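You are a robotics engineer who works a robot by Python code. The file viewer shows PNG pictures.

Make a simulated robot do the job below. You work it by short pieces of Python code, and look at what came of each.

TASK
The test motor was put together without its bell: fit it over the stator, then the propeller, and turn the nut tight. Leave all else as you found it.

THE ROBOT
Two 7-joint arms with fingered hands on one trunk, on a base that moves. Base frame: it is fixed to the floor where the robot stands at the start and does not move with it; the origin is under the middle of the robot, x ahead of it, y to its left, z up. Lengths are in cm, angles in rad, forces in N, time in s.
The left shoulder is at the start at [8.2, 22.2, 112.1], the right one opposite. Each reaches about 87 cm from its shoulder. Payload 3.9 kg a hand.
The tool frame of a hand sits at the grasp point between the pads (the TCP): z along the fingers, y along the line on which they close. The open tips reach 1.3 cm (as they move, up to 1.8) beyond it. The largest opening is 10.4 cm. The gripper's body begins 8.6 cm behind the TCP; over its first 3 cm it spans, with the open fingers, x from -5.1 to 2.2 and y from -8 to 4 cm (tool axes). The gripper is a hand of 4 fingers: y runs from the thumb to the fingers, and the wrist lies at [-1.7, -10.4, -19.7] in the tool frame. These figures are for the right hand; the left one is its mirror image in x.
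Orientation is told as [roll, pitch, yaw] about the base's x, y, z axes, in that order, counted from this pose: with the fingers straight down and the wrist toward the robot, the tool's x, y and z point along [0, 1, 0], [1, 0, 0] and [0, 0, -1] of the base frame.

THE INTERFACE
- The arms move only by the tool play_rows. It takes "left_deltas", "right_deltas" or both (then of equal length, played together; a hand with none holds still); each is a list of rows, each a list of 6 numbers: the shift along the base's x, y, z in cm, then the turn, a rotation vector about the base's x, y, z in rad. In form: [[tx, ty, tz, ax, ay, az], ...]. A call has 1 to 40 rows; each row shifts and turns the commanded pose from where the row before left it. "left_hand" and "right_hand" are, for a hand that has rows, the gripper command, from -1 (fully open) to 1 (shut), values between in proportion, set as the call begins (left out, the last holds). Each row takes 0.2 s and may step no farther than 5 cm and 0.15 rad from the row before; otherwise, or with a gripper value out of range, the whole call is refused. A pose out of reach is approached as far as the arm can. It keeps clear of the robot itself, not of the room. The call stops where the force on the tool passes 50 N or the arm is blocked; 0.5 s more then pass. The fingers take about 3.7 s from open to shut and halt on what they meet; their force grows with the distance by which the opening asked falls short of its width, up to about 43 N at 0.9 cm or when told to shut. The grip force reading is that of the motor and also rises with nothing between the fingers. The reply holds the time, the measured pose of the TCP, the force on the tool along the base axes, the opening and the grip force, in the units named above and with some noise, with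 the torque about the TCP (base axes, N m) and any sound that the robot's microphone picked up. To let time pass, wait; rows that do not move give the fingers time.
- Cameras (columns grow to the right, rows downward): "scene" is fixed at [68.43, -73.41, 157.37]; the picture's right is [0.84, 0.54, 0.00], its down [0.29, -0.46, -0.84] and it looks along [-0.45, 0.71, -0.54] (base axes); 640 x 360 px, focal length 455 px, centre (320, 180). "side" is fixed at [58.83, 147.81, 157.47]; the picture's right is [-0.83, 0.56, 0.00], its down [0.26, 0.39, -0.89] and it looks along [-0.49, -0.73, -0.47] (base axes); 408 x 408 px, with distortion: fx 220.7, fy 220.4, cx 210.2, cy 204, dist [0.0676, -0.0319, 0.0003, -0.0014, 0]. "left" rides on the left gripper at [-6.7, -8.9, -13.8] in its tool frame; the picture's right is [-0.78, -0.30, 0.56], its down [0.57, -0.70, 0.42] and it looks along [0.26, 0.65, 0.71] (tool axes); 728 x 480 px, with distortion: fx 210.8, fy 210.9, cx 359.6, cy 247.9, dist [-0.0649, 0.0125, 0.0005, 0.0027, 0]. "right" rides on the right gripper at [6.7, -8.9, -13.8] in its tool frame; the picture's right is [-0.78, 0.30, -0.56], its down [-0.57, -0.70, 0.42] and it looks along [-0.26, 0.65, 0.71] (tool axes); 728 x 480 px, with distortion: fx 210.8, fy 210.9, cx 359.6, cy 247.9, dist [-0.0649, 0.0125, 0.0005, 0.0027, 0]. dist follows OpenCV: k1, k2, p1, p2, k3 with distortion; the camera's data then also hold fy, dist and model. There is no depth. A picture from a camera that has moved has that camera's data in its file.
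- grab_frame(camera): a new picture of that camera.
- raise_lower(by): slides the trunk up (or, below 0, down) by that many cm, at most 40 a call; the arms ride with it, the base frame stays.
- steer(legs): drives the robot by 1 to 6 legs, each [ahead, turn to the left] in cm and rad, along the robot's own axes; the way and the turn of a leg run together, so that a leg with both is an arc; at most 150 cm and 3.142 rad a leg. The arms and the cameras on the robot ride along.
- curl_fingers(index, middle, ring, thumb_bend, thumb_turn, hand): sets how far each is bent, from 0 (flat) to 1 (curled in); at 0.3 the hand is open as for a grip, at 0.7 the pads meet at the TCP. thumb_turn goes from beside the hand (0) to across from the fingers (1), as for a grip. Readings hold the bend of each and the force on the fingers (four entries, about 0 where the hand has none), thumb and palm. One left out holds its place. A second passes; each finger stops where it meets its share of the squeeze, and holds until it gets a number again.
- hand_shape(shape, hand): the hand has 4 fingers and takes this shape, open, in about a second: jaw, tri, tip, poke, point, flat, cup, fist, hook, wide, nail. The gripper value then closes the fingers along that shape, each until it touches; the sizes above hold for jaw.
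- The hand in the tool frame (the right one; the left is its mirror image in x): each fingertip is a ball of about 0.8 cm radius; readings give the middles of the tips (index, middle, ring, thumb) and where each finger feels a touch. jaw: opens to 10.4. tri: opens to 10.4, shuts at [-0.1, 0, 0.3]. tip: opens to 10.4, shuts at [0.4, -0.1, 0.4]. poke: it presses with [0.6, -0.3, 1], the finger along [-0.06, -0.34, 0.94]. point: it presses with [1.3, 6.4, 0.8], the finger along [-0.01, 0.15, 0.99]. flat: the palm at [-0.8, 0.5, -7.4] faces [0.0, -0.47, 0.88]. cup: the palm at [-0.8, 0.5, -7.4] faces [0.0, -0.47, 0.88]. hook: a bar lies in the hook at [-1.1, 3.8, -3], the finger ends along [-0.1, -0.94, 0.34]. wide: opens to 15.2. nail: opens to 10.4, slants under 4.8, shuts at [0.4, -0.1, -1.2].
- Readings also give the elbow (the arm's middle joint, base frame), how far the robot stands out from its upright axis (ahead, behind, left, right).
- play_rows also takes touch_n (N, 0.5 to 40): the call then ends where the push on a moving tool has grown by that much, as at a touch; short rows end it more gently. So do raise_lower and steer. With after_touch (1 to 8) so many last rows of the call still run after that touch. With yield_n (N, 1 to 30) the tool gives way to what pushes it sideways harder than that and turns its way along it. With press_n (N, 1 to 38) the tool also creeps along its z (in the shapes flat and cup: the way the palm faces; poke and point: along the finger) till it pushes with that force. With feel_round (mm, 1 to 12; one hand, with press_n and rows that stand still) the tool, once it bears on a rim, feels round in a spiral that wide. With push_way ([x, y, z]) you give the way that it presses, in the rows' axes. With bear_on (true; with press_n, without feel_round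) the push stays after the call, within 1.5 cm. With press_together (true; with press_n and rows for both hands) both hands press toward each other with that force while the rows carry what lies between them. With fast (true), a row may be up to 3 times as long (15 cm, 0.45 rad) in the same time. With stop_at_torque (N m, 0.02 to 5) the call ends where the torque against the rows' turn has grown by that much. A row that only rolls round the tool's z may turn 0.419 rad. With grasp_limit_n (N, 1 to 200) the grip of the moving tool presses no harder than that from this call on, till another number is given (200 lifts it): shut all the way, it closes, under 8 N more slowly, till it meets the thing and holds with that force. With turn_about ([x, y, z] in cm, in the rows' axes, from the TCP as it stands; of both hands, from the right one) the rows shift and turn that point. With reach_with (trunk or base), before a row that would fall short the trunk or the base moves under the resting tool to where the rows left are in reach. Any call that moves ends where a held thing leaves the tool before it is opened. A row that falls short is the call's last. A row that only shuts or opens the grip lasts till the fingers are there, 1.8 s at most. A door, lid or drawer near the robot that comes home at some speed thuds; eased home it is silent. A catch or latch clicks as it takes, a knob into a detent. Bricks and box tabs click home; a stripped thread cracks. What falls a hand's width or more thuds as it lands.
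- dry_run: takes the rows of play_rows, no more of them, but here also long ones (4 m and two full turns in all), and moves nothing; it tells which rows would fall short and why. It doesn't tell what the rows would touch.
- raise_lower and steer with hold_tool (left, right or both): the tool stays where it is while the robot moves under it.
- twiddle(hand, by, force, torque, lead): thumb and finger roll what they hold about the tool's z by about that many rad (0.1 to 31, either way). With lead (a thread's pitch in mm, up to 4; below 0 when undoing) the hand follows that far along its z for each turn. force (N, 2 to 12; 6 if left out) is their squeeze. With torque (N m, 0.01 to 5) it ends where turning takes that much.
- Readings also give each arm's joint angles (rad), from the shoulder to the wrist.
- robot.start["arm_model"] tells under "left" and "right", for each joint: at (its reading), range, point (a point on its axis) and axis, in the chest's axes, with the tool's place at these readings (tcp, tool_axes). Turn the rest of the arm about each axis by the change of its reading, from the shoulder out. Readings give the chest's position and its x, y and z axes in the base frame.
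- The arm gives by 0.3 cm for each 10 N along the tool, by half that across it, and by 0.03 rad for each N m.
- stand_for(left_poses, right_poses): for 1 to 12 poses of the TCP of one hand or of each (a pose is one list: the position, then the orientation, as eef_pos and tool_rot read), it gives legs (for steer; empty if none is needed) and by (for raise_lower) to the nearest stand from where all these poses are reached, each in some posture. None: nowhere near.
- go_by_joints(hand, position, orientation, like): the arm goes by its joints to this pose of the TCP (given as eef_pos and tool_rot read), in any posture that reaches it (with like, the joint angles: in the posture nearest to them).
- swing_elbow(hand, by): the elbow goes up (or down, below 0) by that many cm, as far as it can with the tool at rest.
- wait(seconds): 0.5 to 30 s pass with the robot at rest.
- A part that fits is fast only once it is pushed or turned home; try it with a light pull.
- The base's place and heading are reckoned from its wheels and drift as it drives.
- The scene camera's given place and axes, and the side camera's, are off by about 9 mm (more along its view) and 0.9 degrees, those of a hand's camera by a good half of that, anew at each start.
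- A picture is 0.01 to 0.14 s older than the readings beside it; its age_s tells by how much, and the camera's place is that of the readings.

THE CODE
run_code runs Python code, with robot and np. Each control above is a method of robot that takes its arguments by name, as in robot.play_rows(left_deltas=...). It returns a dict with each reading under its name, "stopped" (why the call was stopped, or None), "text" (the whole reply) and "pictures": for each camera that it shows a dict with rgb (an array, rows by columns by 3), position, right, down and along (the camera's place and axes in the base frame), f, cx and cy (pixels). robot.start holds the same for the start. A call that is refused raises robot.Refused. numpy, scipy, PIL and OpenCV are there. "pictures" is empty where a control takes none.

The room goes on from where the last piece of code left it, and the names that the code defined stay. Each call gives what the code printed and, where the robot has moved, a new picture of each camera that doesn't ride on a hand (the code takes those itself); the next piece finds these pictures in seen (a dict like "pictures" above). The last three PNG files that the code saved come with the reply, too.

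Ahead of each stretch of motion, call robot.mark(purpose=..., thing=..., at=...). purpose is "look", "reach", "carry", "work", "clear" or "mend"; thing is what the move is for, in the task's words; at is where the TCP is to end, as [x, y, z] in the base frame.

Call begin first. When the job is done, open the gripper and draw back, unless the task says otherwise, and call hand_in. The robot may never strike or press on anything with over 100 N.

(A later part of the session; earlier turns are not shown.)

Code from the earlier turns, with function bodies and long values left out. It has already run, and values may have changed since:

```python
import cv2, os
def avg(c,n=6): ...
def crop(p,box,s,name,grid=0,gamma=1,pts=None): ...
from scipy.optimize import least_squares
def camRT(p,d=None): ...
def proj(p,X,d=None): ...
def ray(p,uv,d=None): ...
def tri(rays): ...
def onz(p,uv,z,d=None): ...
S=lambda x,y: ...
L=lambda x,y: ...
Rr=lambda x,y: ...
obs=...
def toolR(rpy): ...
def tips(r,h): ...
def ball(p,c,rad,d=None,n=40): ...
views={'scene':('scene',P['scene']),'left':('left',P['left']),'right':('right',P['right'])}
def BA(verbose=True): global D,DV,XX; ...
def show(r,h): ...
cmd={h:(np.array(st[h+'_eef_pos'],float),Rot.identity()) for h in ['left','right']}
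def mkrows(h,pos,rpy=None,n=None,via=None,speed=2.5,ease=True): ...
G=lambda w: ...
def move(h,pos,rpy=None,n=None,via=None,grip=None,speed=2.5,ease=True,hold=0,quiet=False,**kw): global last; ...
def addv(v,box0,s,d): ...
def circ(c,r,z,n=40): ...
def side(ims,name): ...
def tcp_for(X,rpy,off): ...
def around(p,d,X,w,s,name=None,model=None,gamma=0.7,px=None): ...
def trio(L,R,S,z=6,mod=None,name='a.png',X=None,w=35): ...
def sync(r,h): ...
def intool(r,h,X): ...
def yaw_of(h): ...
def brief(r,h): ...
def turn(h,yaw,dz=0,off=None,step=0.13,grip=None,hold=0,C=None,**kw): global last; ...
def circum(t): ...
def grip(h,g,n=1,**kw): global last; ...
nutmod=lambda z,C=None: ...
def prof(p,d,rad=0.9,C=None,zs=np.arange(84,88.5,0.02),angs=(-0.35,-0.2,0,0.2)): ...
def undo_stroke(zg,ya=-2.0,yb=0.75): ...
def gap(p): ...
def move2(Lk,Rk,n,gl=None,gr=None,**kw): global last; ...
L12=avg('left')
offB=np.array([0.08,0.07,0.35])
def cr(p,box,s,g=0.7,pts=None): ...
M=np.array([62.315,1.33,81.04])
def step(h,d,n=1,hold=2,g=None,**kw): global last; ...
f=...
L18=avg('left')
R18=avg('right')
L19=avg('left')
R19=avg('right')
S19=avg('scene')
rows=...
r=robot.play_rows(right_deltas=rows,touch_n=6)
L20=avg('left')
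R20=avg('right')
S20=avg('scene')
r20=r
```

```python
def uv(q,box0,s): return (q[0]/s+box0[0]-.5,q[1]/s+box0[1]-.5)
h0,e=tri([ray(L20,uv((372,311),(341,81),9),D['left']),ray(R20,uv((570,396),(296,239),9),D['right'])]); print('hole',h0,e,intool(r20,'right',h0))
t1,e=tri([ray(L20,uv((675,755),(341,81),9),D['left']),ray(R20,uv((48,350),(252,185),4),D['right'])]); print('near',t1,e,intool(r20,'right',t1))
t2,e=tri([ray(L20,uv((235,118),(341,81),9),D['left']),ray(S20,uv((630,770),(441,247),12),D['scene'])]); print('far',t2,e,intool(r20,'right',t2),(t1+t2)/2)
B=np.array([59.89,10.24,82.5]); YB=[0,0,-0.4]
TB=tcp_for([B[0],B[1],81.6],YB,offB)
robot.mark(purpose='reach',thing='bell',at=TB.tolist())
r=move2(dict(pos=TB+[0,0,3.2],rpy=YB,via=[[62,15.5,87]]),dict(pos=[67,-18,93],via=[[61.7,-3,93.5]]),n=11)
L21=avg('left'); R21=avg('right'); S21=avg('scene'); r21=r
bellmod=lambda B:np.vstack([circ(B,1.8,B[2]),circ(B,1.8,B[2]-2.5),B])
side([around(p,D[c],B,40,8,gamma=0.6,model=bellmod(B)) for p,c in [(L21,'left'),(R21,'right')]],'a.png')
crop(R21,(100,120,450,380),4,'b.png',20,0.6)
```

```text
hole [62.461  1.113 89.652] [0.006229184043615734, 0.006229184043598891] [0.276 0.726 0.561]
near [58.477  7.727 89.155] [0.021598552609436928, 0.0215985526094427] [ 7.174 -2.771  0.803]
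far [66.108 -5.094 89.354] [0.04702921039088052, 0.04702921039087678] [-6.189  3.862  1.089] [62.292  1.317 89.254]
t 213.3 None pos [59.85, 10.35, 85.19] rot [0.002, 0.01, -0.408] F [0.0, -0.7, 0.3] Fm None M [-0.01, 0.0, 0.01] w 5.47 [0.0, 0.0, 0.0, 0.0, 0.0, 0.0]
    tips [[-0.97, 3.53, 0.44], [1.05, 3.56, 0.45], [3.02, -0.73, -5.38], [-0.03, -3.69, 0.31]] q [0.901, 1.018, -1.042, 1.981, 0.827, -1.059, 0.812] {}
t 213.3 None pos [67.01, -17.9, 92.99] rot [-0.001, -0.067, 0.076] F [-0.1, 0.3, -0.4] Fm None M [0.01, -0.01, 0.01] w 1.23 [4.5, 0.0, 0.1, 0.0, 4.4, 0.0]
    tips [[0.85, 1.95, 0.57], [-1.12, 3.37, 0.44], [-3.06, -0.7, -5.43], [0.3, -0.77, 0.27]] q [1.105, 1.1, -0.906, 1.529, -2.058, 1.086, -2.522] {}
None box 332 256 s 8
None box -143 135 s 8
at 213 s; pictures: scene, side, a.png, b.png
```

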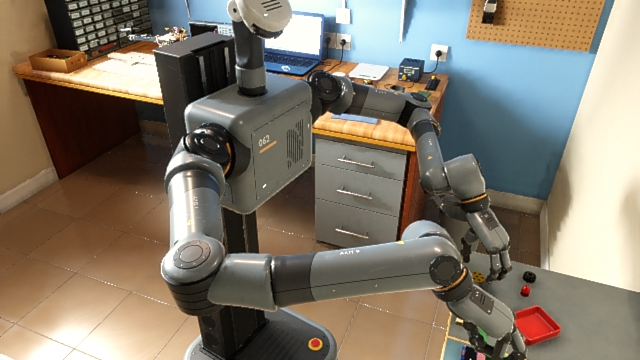

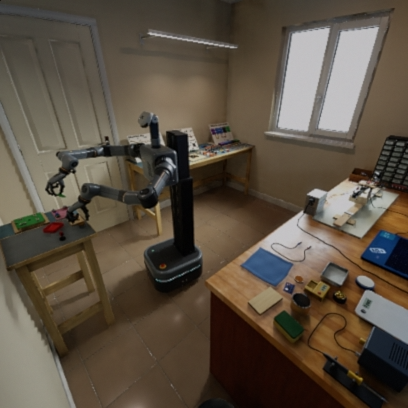

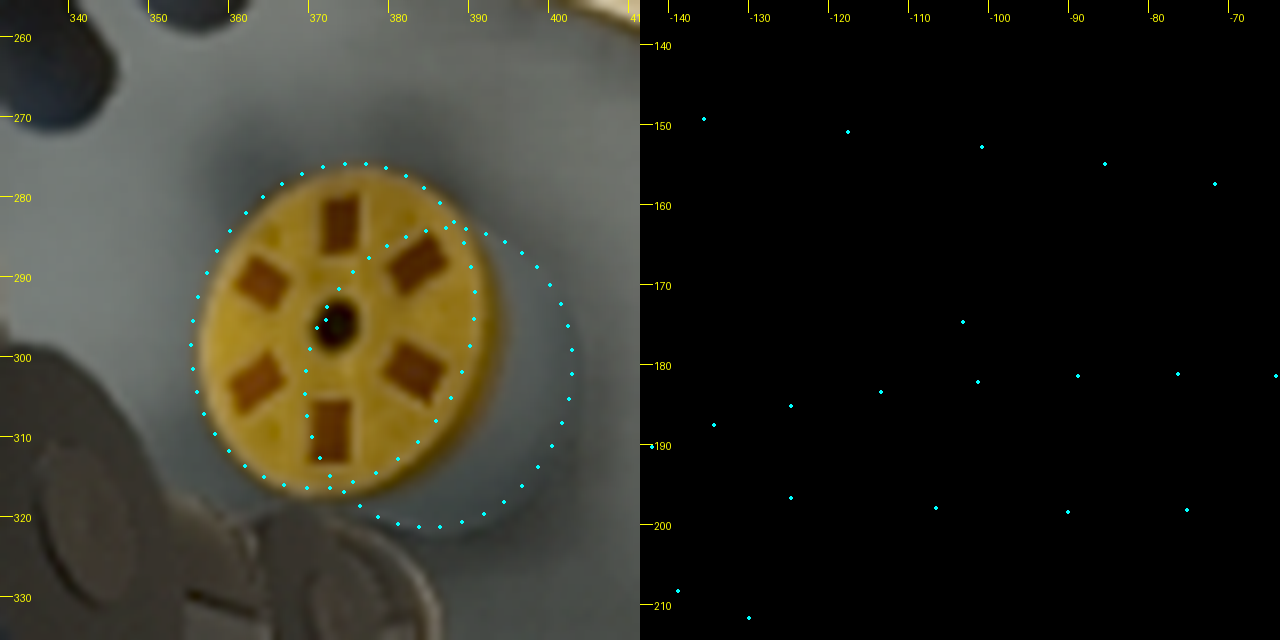

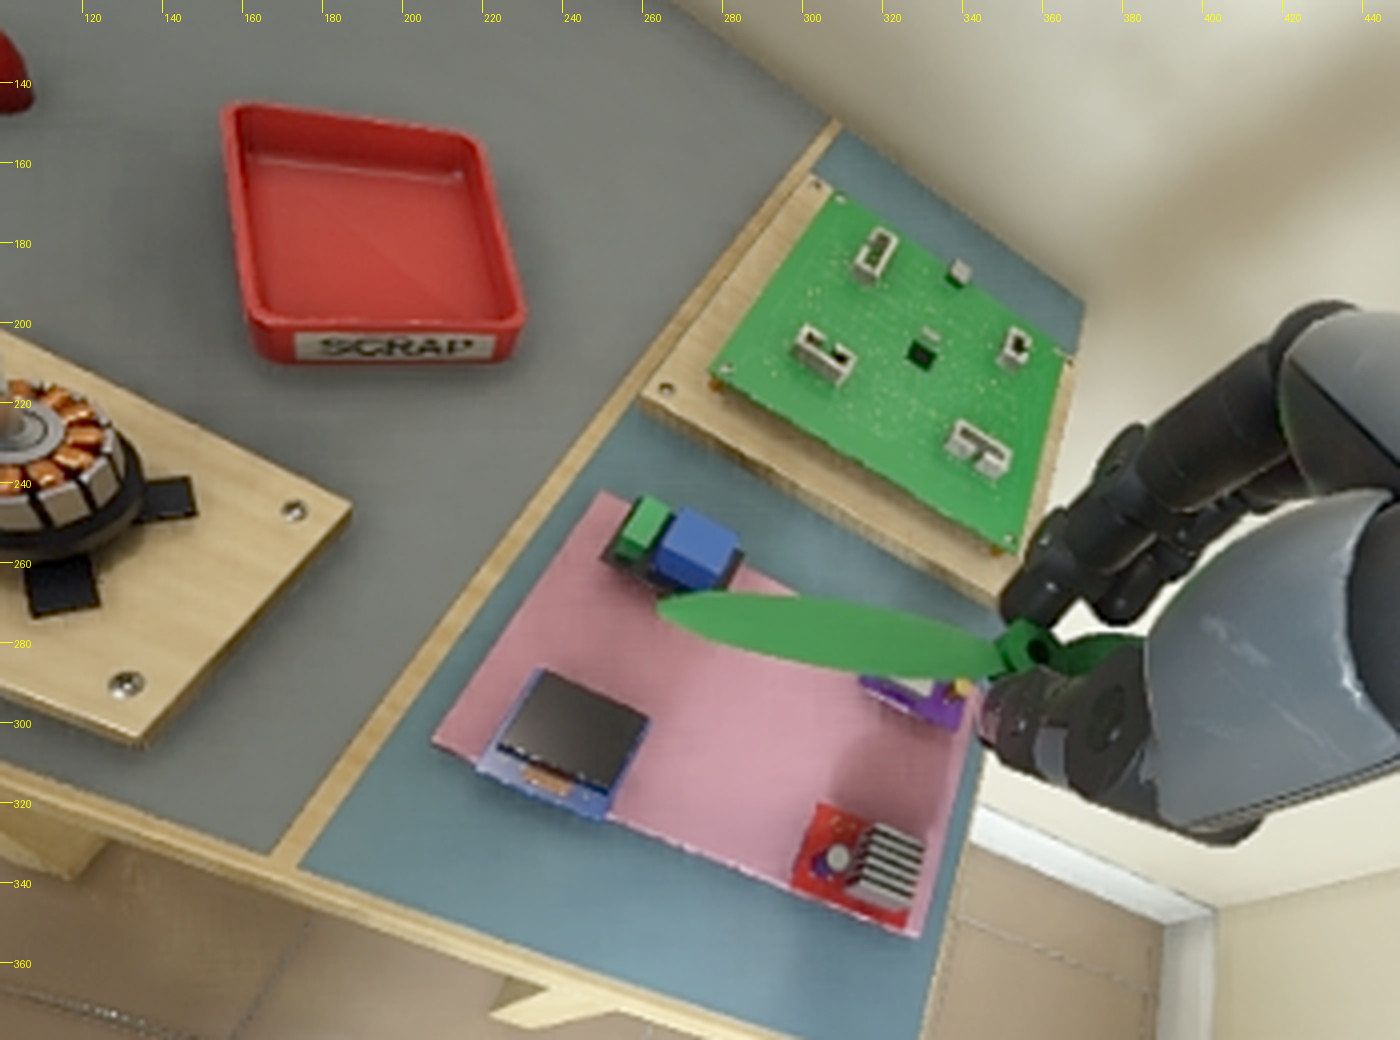

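```python
print(onz(L21,uv((336,325),(332,256),8),82.5,D['left']))
sync(r,'left'); 
B=np.array([59.85,10.22,82.5]); TB=tcp_for([B[0],B[1],81.6],YB,offB)
r=move('left',TB,YB,n=5,touch_n=4,grip=G(4.8),quiet=True); brief(r,'left')
if not r['stopped']:
    r=grip('left',1,n=2,grasp_limit_n=13); print(r.get('left_touch'),circum(r['left_fingertips']),intool(r,'left',B))
L22=avg('left'); S22=avg('scene'); r22=r
side([around(p,D[c],B,40,8,gamma=0.6,model=bellmod(B)) for p,c in [(L22,'left'),(S22,'scene')]],'a.png')
```

```text
[59.751 10.208 82.5  ]
t 215.1 None pos [59.72, 10.12, 81.92] rot [-0.005, 0.002, -0.399] F [-0.3, 0.0, 0.3] Fm None M [0.05, -0.01, 0.0] w 4.77 [0.0, 0.1, 0.1, 0.0, 0.0, 0.0]
    tips [[-1.0, 3.15, 0.39], [1.08, 3.1, 0.43], [3.02, -0.73, -5.38], [0.02, -3.25, 0.34]] q [0.848, 0.983, -1.072, 1.946, 0.742, -1.011, 0.836] {}
t 217.0 None pos [59.73, 10.1, 81.93] rot [-0.005, 0.0, -0.399] F [0.4, 0.9, 0.3] Fm [-0.06, -0.04, 0.1] M [0.01, 0.01, -0.01] w 2.85 [5.9, 6.4, 0.1, 0.0, 12.2, 0.1]
    tips [[-0.99, 2.11, 0.42], [1.12, 2.11, 0.39], [3.01, -0.74, -6.23], [-0.03, -2.41, 0.32]] q [0.848, 0.983, -1.072, 1.946, 0.74, -1.011, 0.836] {}
[[-0.62, 1.63, 0.43], [0.98, 1.62, 0.38], None, [0.02, -1.71, 0.21]] (array([ 0.065, -0.028]), np.float64(2.3840174591303165)) [ 0.154  0.064 -0.571]
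None box 310 247 s 8
None box 436 236 s 8
at 217 s; pictures: scene, side, a.png
```

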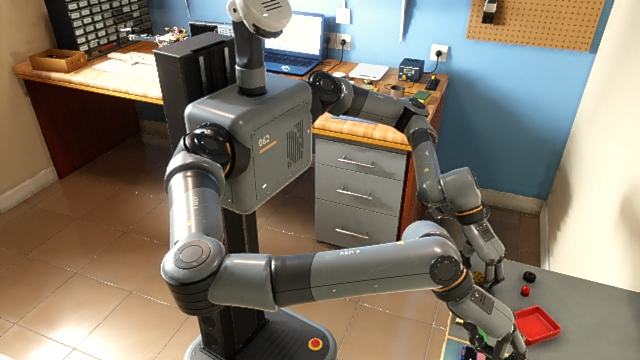

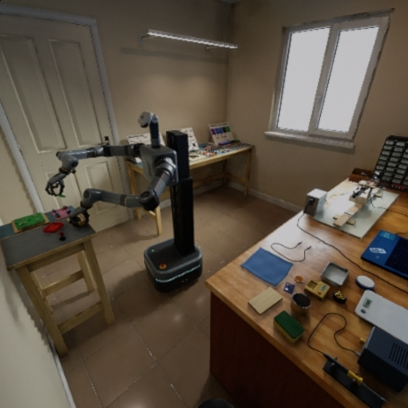

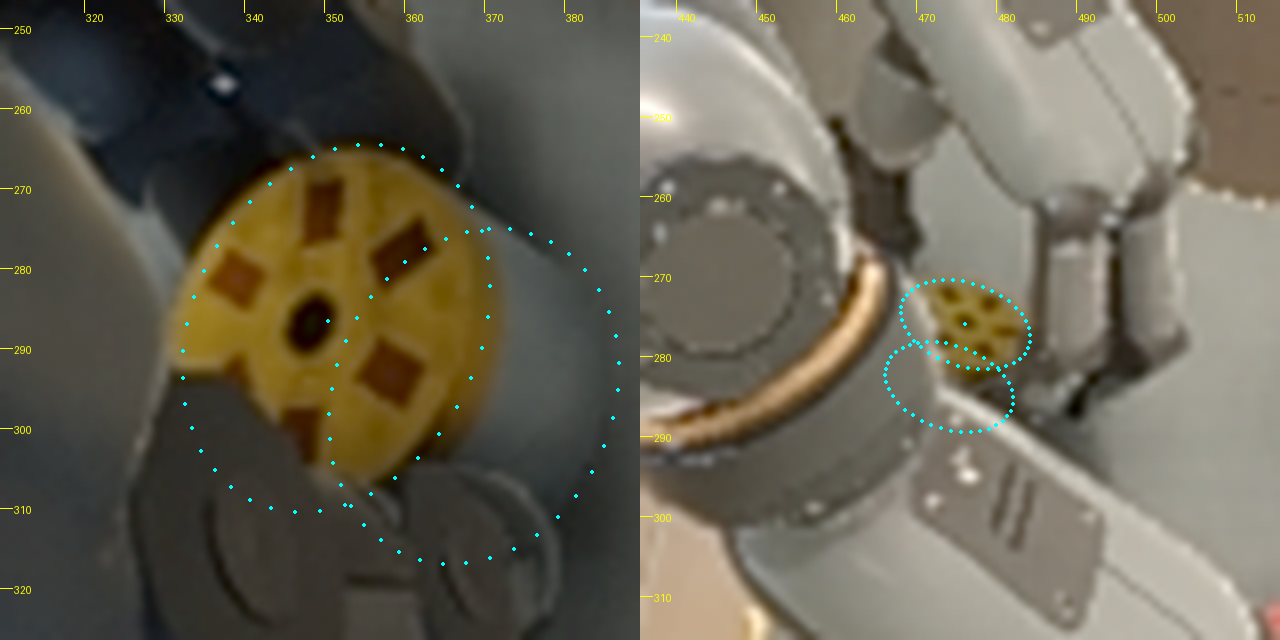

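```python
offB=np.array([0.1,0.02,-0.57])
TS=tcp_for([M[0],M[1],85.35],YB,offB); print(TS)
robot.mark(purpose='carry',thing='bell',at=TS.tolist())
p=cmd['left'][0]
r=move('left',[TS[0],TS[1],90.0],YB,via=[p+[0,0,7],p+[0,-1,12],[TS[0],TS[1],93]],n=14,quiet=True); brief(r,'left')
L23=avg('left'); R23=avg('right'); r23=r
Bn=np.array(r['left_eef_pos'])+toolR(r['left_tool_rot'])@offB; print(Bn)
pts=np.vstack([bellmod(Bn),np.array([XX[k] for k in ['s_nr','s_nl','s_fl','shaft']])])
around(L23,D['left'],M+[0,0,4],65,9,'a.png',model=pts,gamma=0.6)
crop(R23,(0,130,200,310),6,'b.png',20,0.6,proj(R23,pts,D['right']))
crop(R21,(0,130,200,310),6,'c.png',20,0.6,proj(R21,pts[-4:],D['right']))
```

```text
[62.258  1.246 84.78 ]
t 220.1 None pos [62.31, 1.08, 89.99] rot [0.0, -0.004, -0.397] F [-0.2, 0.2, -0.6] Fm None M [-0.01, 0.0, -0.02] w 2.85 [5.9, 6.4, 0.0, 0.1, 12.1, 0.0]
    tips [[-0.99, 2.11, 0.42], [1.12, 2.11, 0.39], [3.02, -0.43, -6.44], [-0.03, -2.41, 0.32]] q [1.115, 0.78, -1.091, 1.831, 0.843, -1.189, 0.902] {}
[62.365  1.165 90.56 ]
a.png box 318 240 s 9
at 220 s; pictures: scene, side, a.png, b.png, c.png
```

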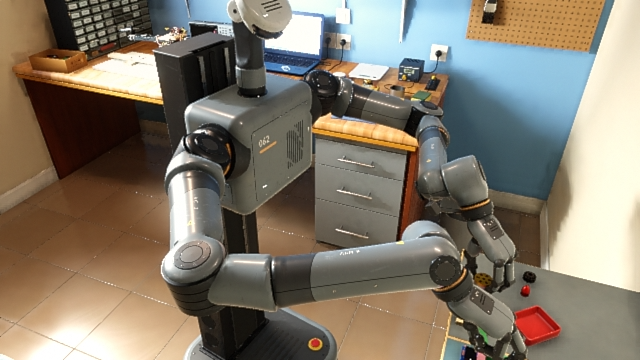

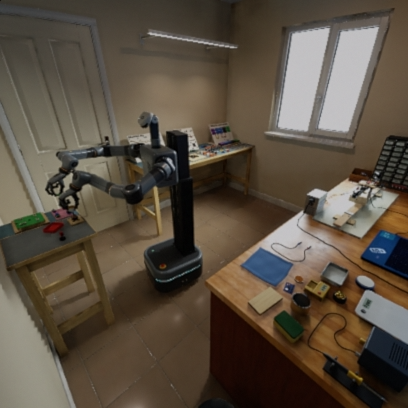

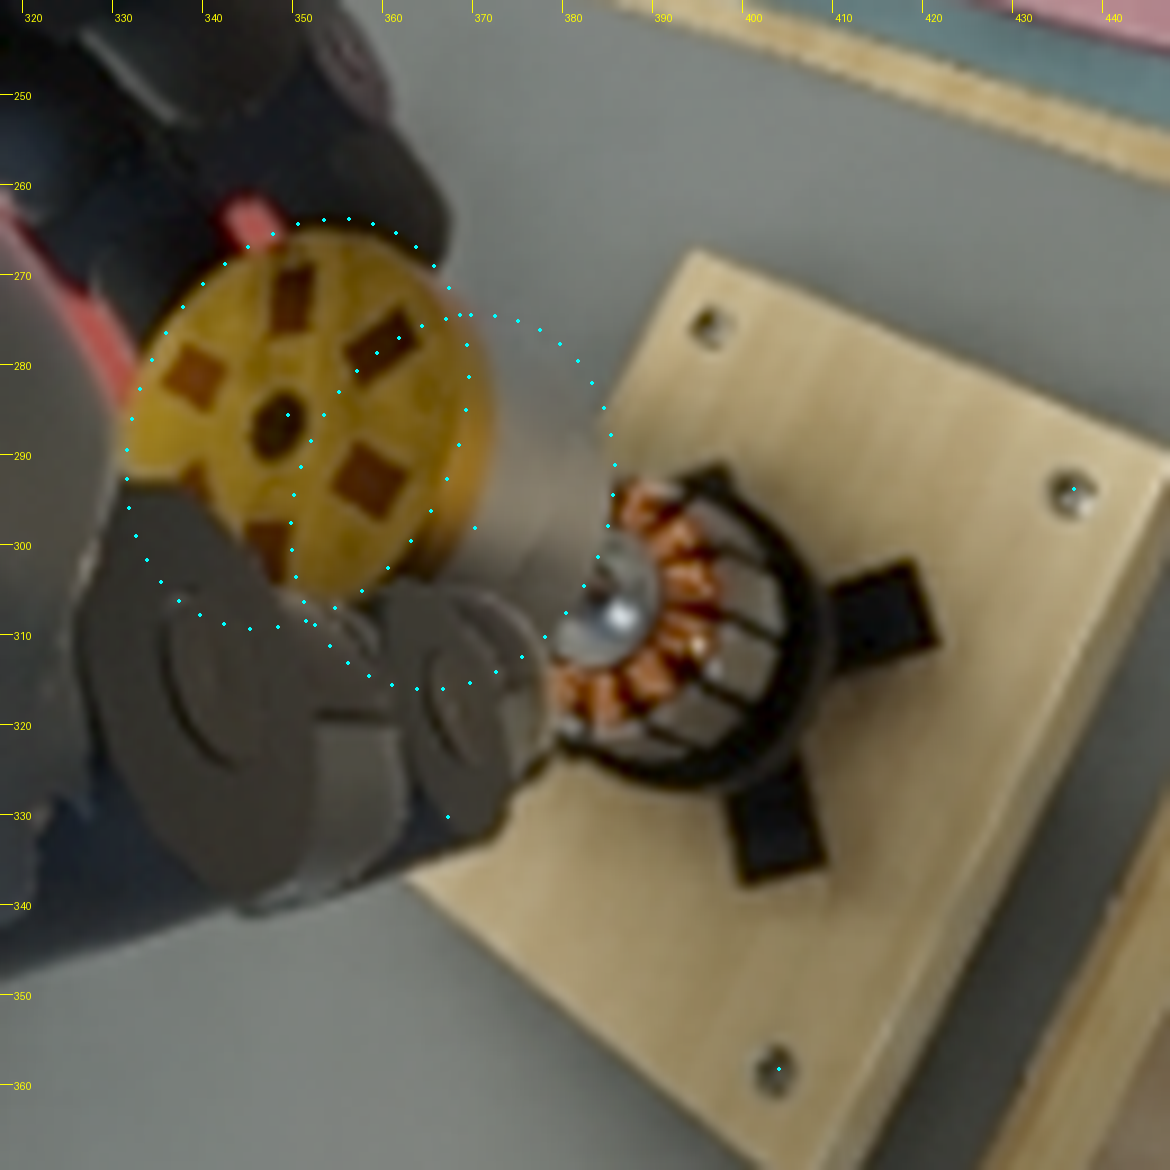

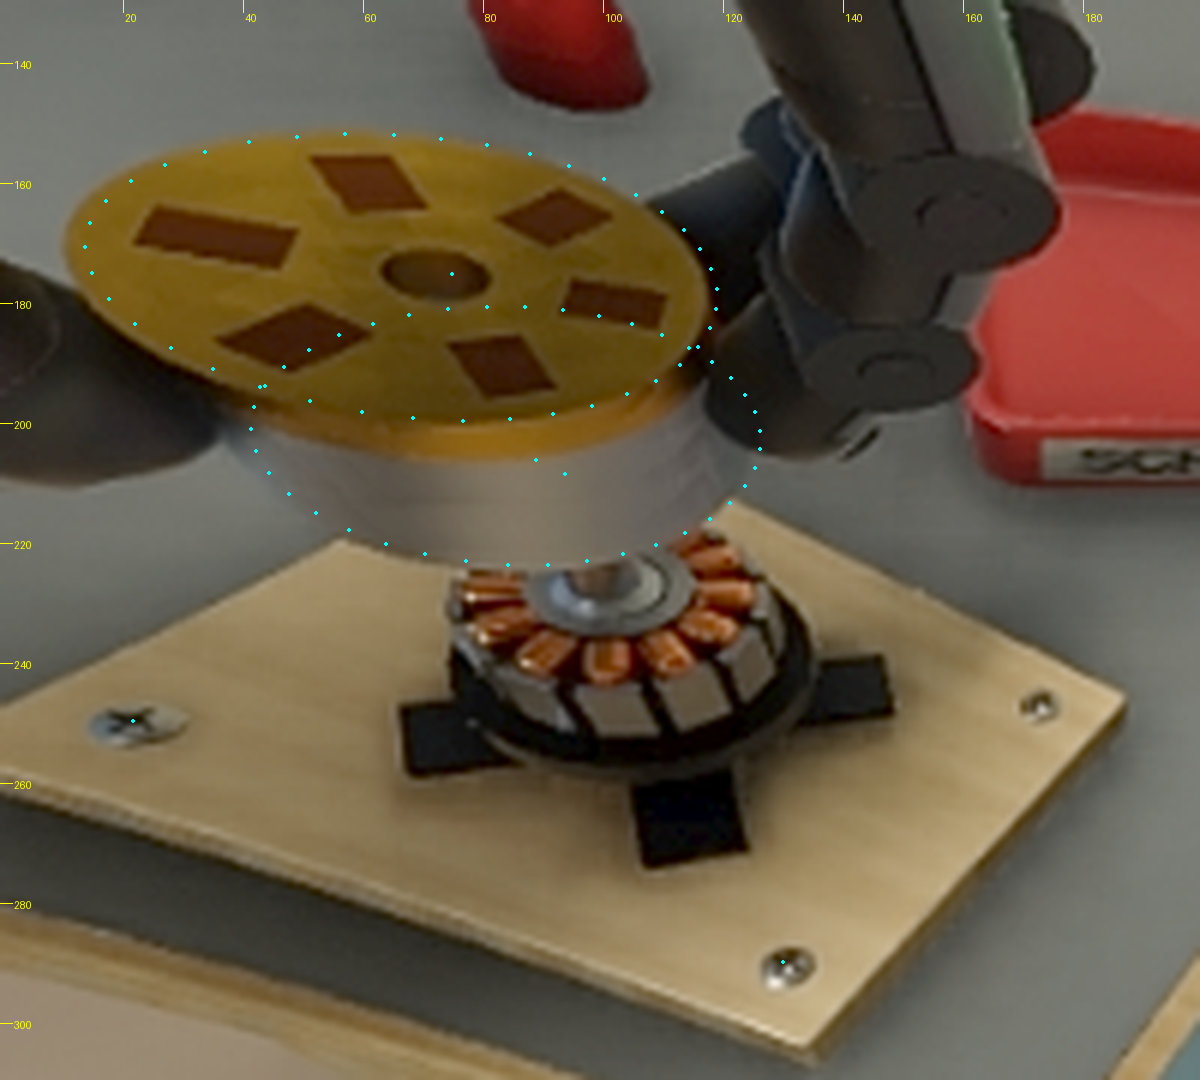

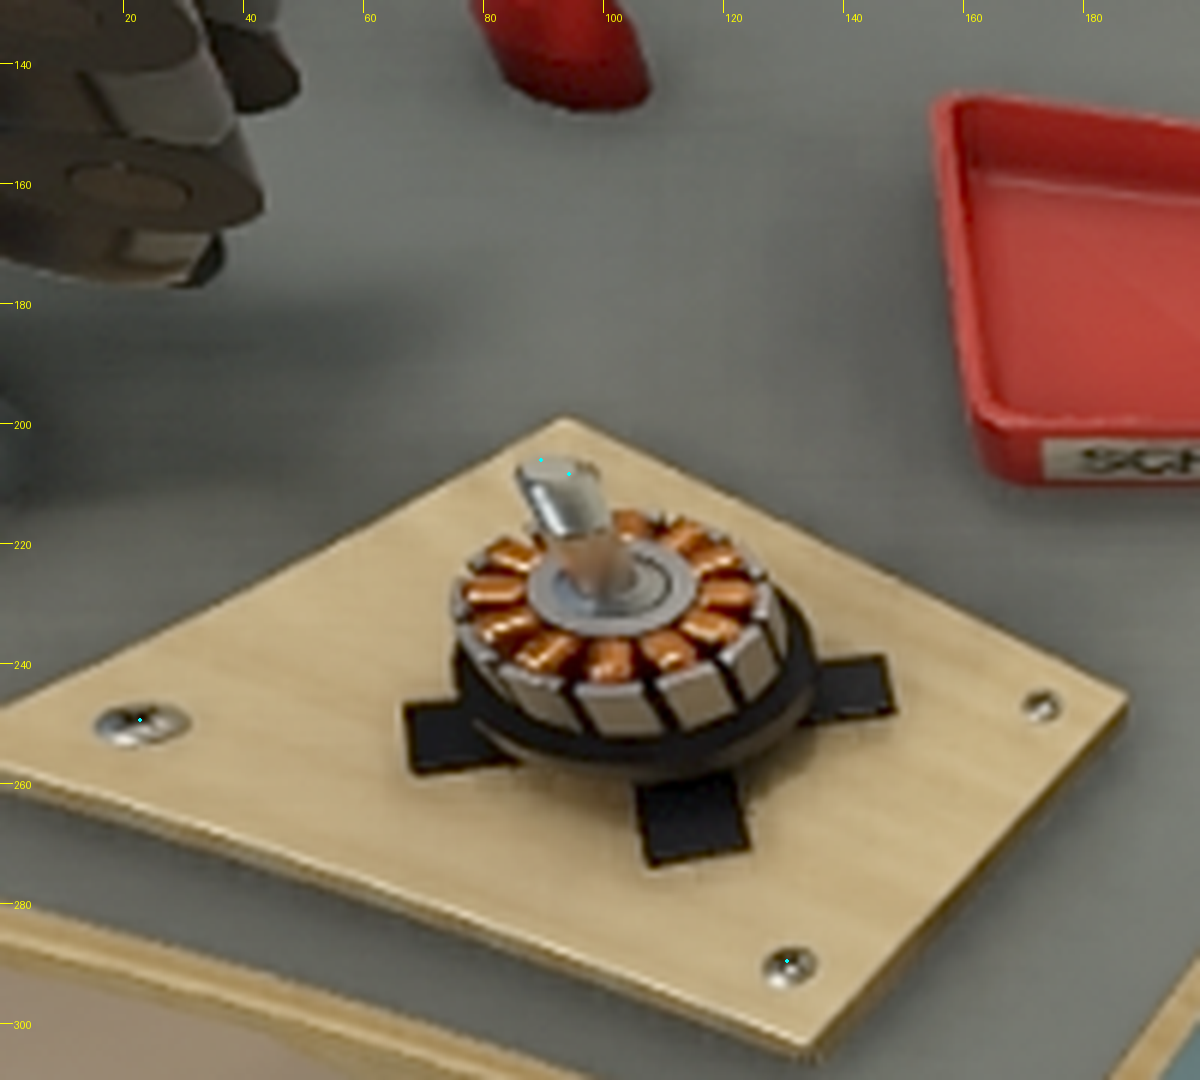

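```python
views['L23']=('left',L23); views['R23']=('right',R23); views['R21']=('right',R21)
addv('L23',(318,240),9,{'s_nr':(1074,494),'s_nl':(776,1071),'s_fr':(714,328),'c_fr':(692,245),'bh':(278,426),'bs1':(292,299),'bs2':(382,346),'bs3':(371,482),'bs4':(195,377)})
addv('R23',(0,130),6,{'s_nr':(788,968),'s_nl':(139,725),'s_fr':(1039,706),'c_fr':(1127,693),'c_nr':(808,1046),'bh':(437,275)})
addv('R21',(0,130),6,{'s_nr':(790,967),'s_nl':(143,724),'s_fr':(1041,706),'c_fr':(1129,693),'c_nr':(808,1045),'c_fl':(563,415),'shaft':(552,466)})
obs['s_fr']['scene']=(486.2,325.8)
addv('R23',(0,130),6,{'bs1':(614,304),'bs2':(503,365),'bs3':(296,337),'bs4':(555,217)})
BA(False)
for k in ['s_nr','s_nl','s_fl','s_fr','shaft','bh','bs1','bs2','bs3','bs4']: print(k,XX[k],{v:round(float(np.linalg.norm(proj(views[v][1],XX[k],DV[v])[0]-u)),1) for v,u in obs[k].items()})
print(np.mean([XX[k] for k in ['c_nr','c_nl','c_fl','c_fr']],0),np.mean([XX[k] for k in ['s_nr','s_nl','s_fl','s_fr']],0))
print(intool(r23,'left',XX['bh']),cmd['left'][0], D)
```

```text
s_nr [60.377 -2.69  81.132] {'scene': 0.4, 'left': 0.1, 'right': 0.2, 'L1': 0.3, 'L2': 0.3, 'R2': 0.2, 'L5': 0.5, 'R10': 0.2, 'R13': 0.2, 'L23': 0.3, 'R23': 0.3, 'R21': 0.3}
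s_nl [59.087  4.419 81.127] {'left': 0.2, 'right': 0.1, 'L1': 0.1, 'L2': 0.2, 'R2': 0.1, 'L5': 0.1, 'R10': 0.1, 'R13': 0.6, 'L13': 0.9, 'L9': 0.1, 'L23': 0.1, 'R23': 0.1, 'R21': 0.1}
s_fl [64.226  5.362 81.131] {'scene': 0.2, 'left': 0.2, 'L5': 0.1, 'L9': 0.1, 'L12': 0.2}
s_fr [65.499 -1.739 81.128] {'L23': 0.2, 'R23': 0.0, 'R21': 0.1, 'scene': 0.2}
shaft [62.338  1.303 87.374] {'R10': 0.1, 'R13': 0.2, 'L9': 0.6, 'R21': 0.2}
bh [62.275  1.228 90.646] {'L23': 0.1, 'R23': 0.1}
bs1 [63.028  0.36  90.647] {'L23': 0.1, 'R23': 0.1}
bs2 [61.916  0.136 90.638] {'L23': 0.0, 'R23': 0.0}
bs3 [61.139  1.002 90.647] {'L23': 0.1, 'R23': 0.0}
bs4 [63.409  1.471 90.648] {'L23': 0.1, 'R23': 0.0}
[62.311  1.342 81.051] [62.298  1.338 81.129]
[ 0.123 -0.087 -0.656] [62.258  1.246 90.   ] {'scene': array([ 0.068,  0.412, -0.991, -0.005, -0.013,  0.   ]), 'left': array([0.185, 0.229, 0.882, 0.   , 0.003, 0.003]), 'right': array([-0.102, -0.241,  0.039,  0.01 , -0.006, -0.004])}
at 220 s; pictures: none, as the robot has not moved
```

```python
def track(pref,uref,p,u0,w=5,sr=4,up=8):
    def patch(a,u,h):
        g=np.arange(-h*up,h*up+1)/up; X,Y=np.meshgrid(u[0]+g,u[1]+g)
        return cv2.remap(a.astype(np.float32),X.astype(np.float32),Y.astype(np.float32),cv2.INTER_CUBIC)
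    s=cv2.matchTemplate(patch(p['rgb'],u0,w+sr),patch(pref['rgb'],uref,w),cv2.TM_CCOEFF_NORMED)
    _,m,_,l=cv2.minMaxLoc(s); return np.array(u0)+np.array(l)/up-sr,m
def ortho(p,d,X,h,res=0.02):
    g=np.arange(-round(h/res),round(h/res)+1)*res; A,Bq=np.meshgrid(g,g)
    u=proj(p,np.stack([X[0]+A.ravel(),X[1]+Bq.ravel(),np.full(A.size,X[2])],1),d).astype(np.float32)
    return cv2.remap(p['rgb'].astype(np.float32),u[:,0].reshape(A.shape),u[:,1].reshape(A.shape),cv2.INTER_CUBIC)
def otrack(vref,Xref,p,d,X,h=0.5,sr=0.4):
    s=cv2.matchTemplate(ortho(p,d,X,h+sr),ortho(views[vref][1],DV[vref],Xref,h),cv2.TM_CCOEFF_NORMED)
    _,m,_,l=cv2.minMaxLoc(s); o=np.array(l)*0.02-sr
    return proj(p,X+[o[0],o[1],0],d)[0],m
def refine(p,cam,vref,names):
    d0=D[cam]; U=[];Xs=[]
    for k in names:
        X=XX[k] if isinstance(k,str) else np.array(k)
        u,m=otrack(vref,X,p,d0,X)
        if m>0.75: U.append(u);Xs.append(X)
    if len(U)<1: print('no landmarks'); return d0
    f=lambda e:np.r_[((proj(p,np.array(Xs),d0+e)-np.array(U))/0.3).ravel(),e/[.08,.08,.08,.002,.002,.002]]
    s=least_squares(f,np.zeros(6)); print('  refine',cam,len(U),s.x[:3],'res',np.abs(s.fun[:-6]).max().round(1)*0.3)
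    return d0+s.x
def bellpos(r):
    L=avg('left');R=avg('right')
    dl=refine(L,'left','L23',['s_nr','s_nl','s_fr','c_nr','c_nl','b1']); dr=refine(R,'right','R23',['s_nr','s_nl','s_fr','c_nr','b1'])
    X=np.array(r['left_eef_pos'])+toolR(r['left_tool_rot'])@offB
    ul,m1=otrack('L23',XX['bh'],L,dl,X,h=1.1); ur,m2=otrack('R23',XX['bh'],R,dr,X,h=1.1)
    H,e=tri([ray(L,ul,dl),ray(R,ur,dr)]); print('bell hole',H,np.round(e,3),m1,m2,'kin',X,'off axis',H[:2]-M[:2])
    return H,L,R,dl,dr
offB=intool(r23,'left',XX['bh']); M=np.array([62.315,1.33,81.05])
r=move('left',cmd['left'][0]+[0.04,0.0,-2.55],n=5,touch_n=4,quiet=True); brief(r,'left')
H,L24,R24,dl,dr=bellpos(r)
side([around(L24,dl,M+[0,0,5],45,8,gamma=0.6),around(R24,dr,M+[0,0,5],75,6,gamma=0.6)],'a.png')
```

```text
t 221.7 None pos [62.33, 1.16, 87.36] rot [0.0, -0.006, -0.399] F [0.7, 0.0, -0.8] Fm None M [-0.01, 0.01, 0.03] w 2.85 [5.8, 6.4, 0.0, 0.1, 12.0, 0.0]
    tips [[-0.99, 2.11, 0.42], [1.12, 2.11, 0.39], [3.02, -0.43, -6.44], [-0.03, -2.41, 0.32]] q [1.075, 0.766, -1.115, 1.812, 0.794, -1.15, 0.908] {}
  refine left 6 [0.032 0.001 0.012] res 0.21
  refine right 5 [-0.007 -0.009 -0.01 ] res 0.06
bell hole [62.344  1.309 88.035] [0.006 0.006] 0.9972981214523315 0.9640033841133118 kin [62.294  1.309 88.016] off axis [ 0.029 -0.021]
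None box 318 249 s 8
None box 21 143 s 6
at 222 s; pictures: scene, side, a.png
```

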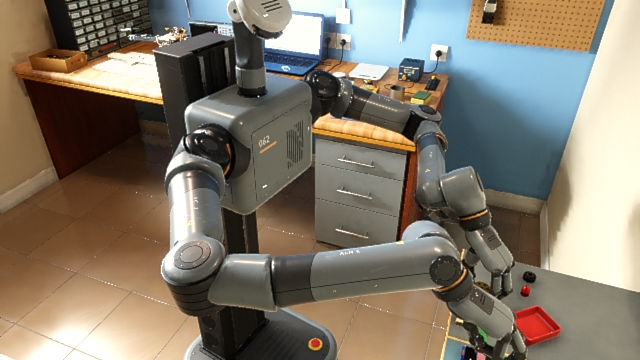

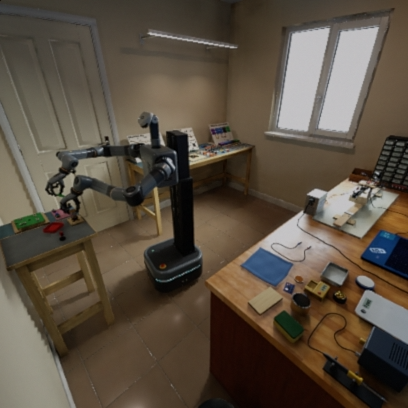

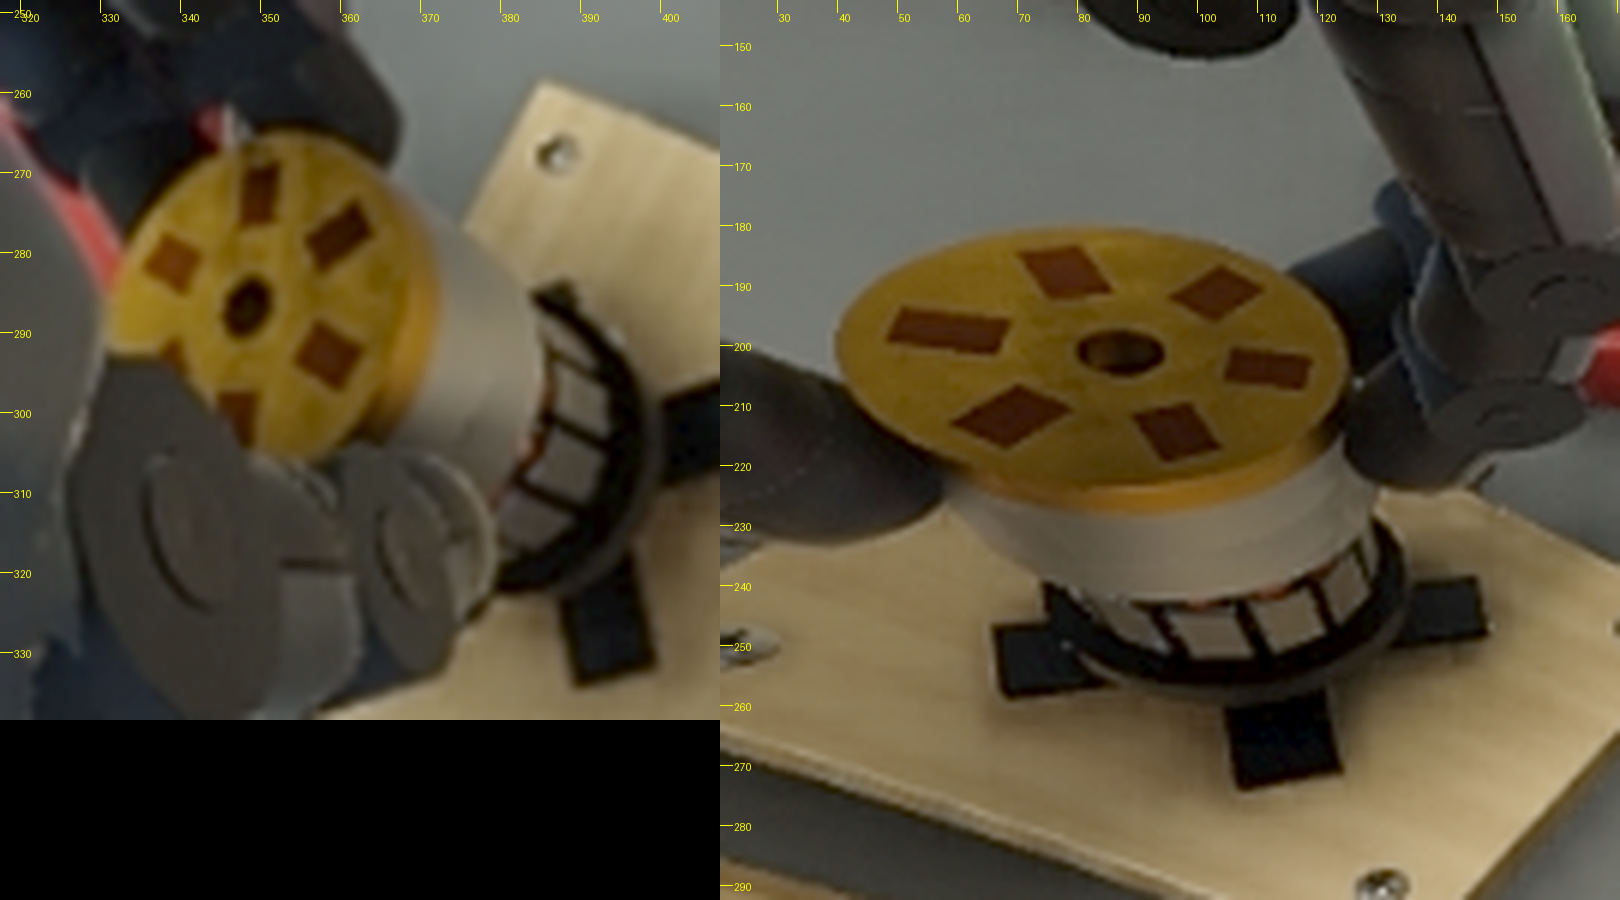

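```python
rows=[[0,0,-0.12,0,0,0]]*10+[[0,0,-0.2,0,0,0]]*6+[[0,0,-0.1,0,0,0]]*7
r=robot.play_rows(left_deltas=rows,touch_n=6); brief(r,'left')
if r['stopped']: cmd['left'][0][2]=r['left_eef_pos'][2]
else: cmd['left'][0][2]-=3.1
H,L25,R25,dl,dr=bellpos(r)
side([around(L25,dl,M+[0,0,4],45,8,gamma=0.6),around(R25,dr,M+[0,0,4],75,6,gamma=0.6)],'a.png')
```

```text
t 226.9 stopped in row 23 (left hand): the force on the tool changed by as much as was asked; the commanded pose now lies on the row's line, as far along as the tool got pos [62.21, 1.25, 84.85] rot [0.0, -0.006, -0.397] F [0.0, -0.3, 2.2] Fm None M [0.0, -0.04, -0.01] w 2.86 [6.3, 7.0, 0.0, 0.0, 12.2, 0.0]
    tips [[-0.99, 2.11, 0.42], [1.12, 2.11, 0.39], [3.02, -0.43, -6.44], [-0.01, -2.31, 0.27]] q [1.037, 0.749, -1.136, 1.787, 0.744, -1.114, 0.913] {'stopped in row 23 (left hand)': "the force on the tool changed by as much as was asked; the commanded pose now lies on the row's line, as far along as the tool got"}
  refine left 6 [-0.032 -0.017  0.011] res 0.44999999999999996
  refine right 4 [-0.005 -0.008 -0.007] res 0.15
bell hole [62.275  1.351 85.551] [0.021 0.021] 0.7195550203323364 0.5464158058166504 kin [62.174  1.399 85.506] off axis [-0.04   0.021]
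None box 307 243 s 8
None box 25 150 s 6
at 227 s; pictures: scene, side, a.png
```

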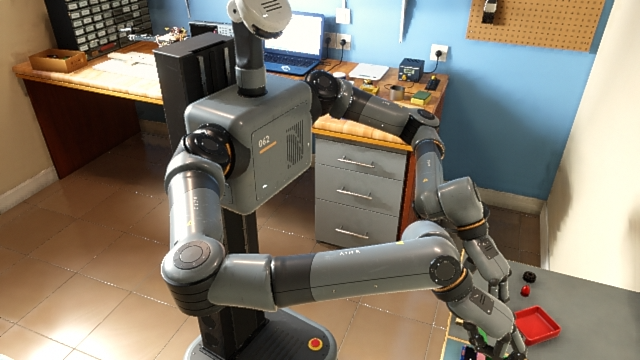

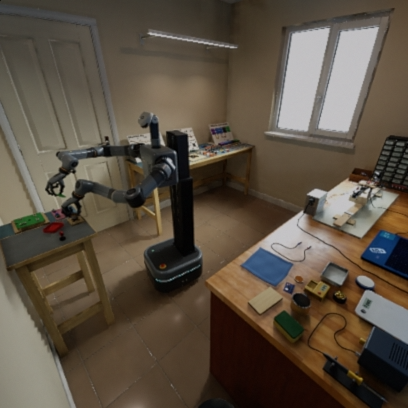

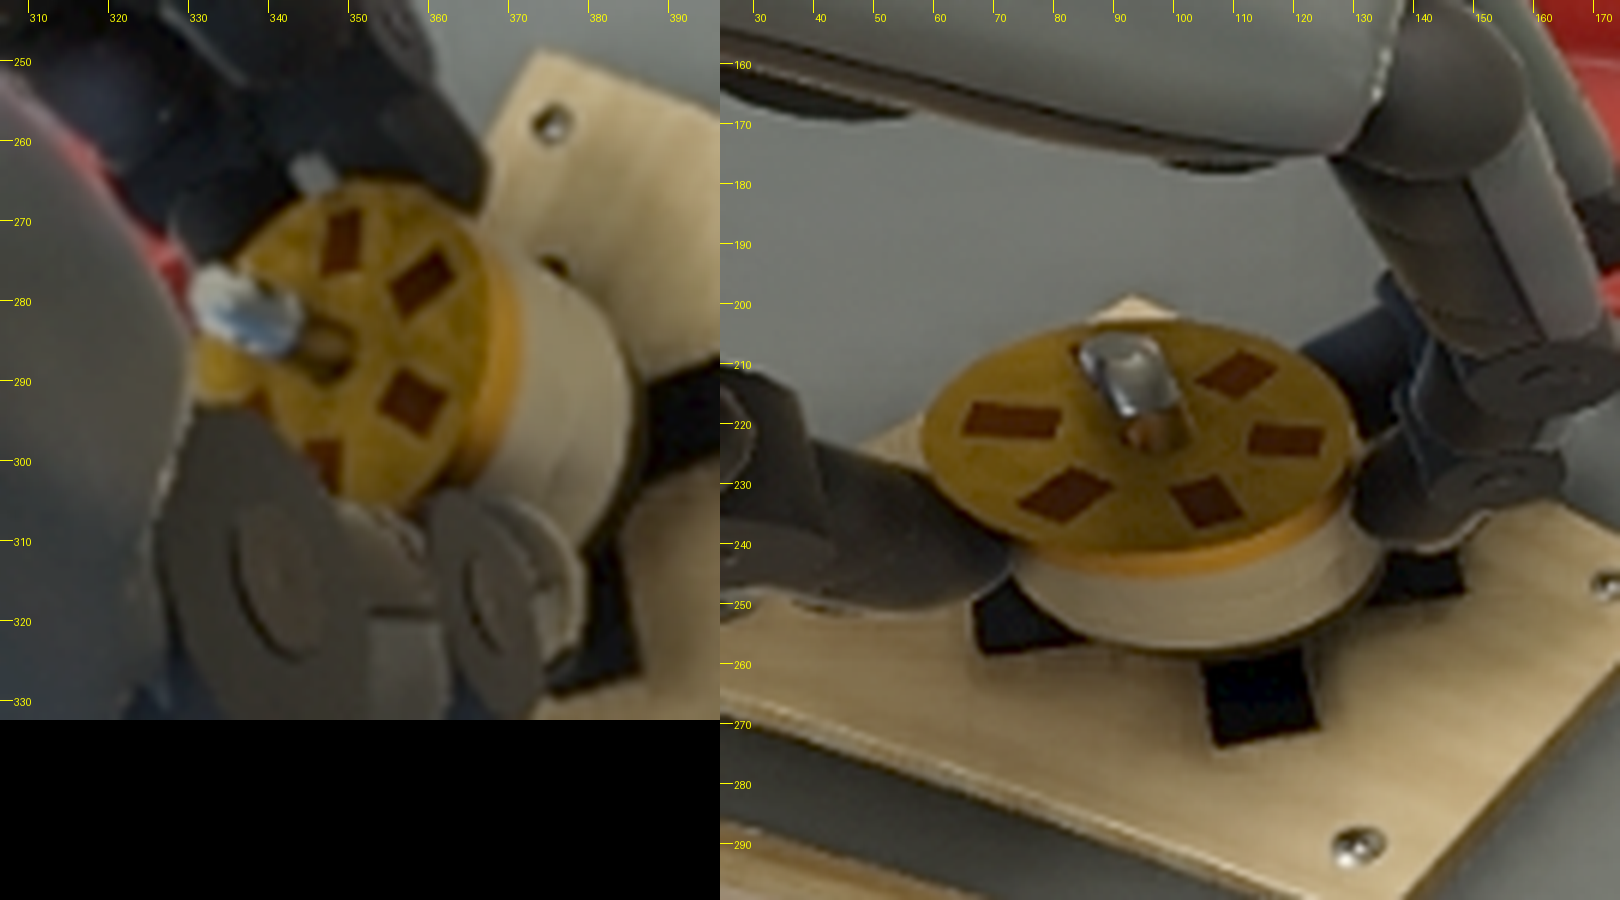

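```python
robot.mark(purpose='work',thing='bell',at=[62.25,1.25,84.8])
r=robot.play_rows(left_deltas=[[0]*6]*5,press_n=10); brief(r,'left')
H,L25,R25,dl,dr=bellpos(r); r25=r
side([around(L25,dl,M+[0,0,4],45,8,gamma=0.6),around(R25,dr,M+[0,0,4],75,6,gamma=0.6)],'a.png')
# nut position from stored pictures
N0=np.array([70.40,13.3])
S25=avg('scene')
side([around(p,d,[N0[0],N0[1],81.2],w,s,gamma=0.6,model=nutmod(80.03,N0)) for p,d,w,s in [(L12,DV['L12'],25,10),(R25,dr,31,8),(S25,D['scene'],18,14)]],'b.png')
side([around(p,D['right'],np.array(q['right_eef_pos']),25,12,gamma=0.5) for p,q in [(R20,r20),(R25,r25)]],'c.png')
```

```text
t 228.2 None pos [62.23, 1.26, 84.78] rot [0.001, -0.013, -0.399] F [0.2, -1.5, 9.4] Fm [1.24, -1.01, 7.05] M [0.03, 0.01, -0.02] w 2.85 [7.0, 8.2, 0.0, 0.0, 13.0, 0.1]
    tips [[-0.99, 2.11, 0.42], [1.12, 2.11, 0.39], [3.02, -0.43, -6.44], [-0.01, -2.31, 0.27]] q [1.03, 0.749, -1.138, 1.787, 0.733, -1.107, 0.915] {}
  refine left 6 [ 0.042 -0.064  0.013] res 0.39
  refine right 4 [-0.002  0.03  -0.017] res 0.18
bell hole [62.264  1.361 85.577] [0.021 0.021] 0.7112194299697876 0.5447201728820801 kin [62.19   1.41  85.435] off axis [-0.051  0.031]
None box 306 243 s 8
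None box 26 150 s 6
None box 354 279 s 10
None box 62 102 s 8
None box 507 272 s 14
None box 338 265 s 12
None box 336 267 s 12
at 228 s; pictures: scene, side, a.png, b.png, c.png
```

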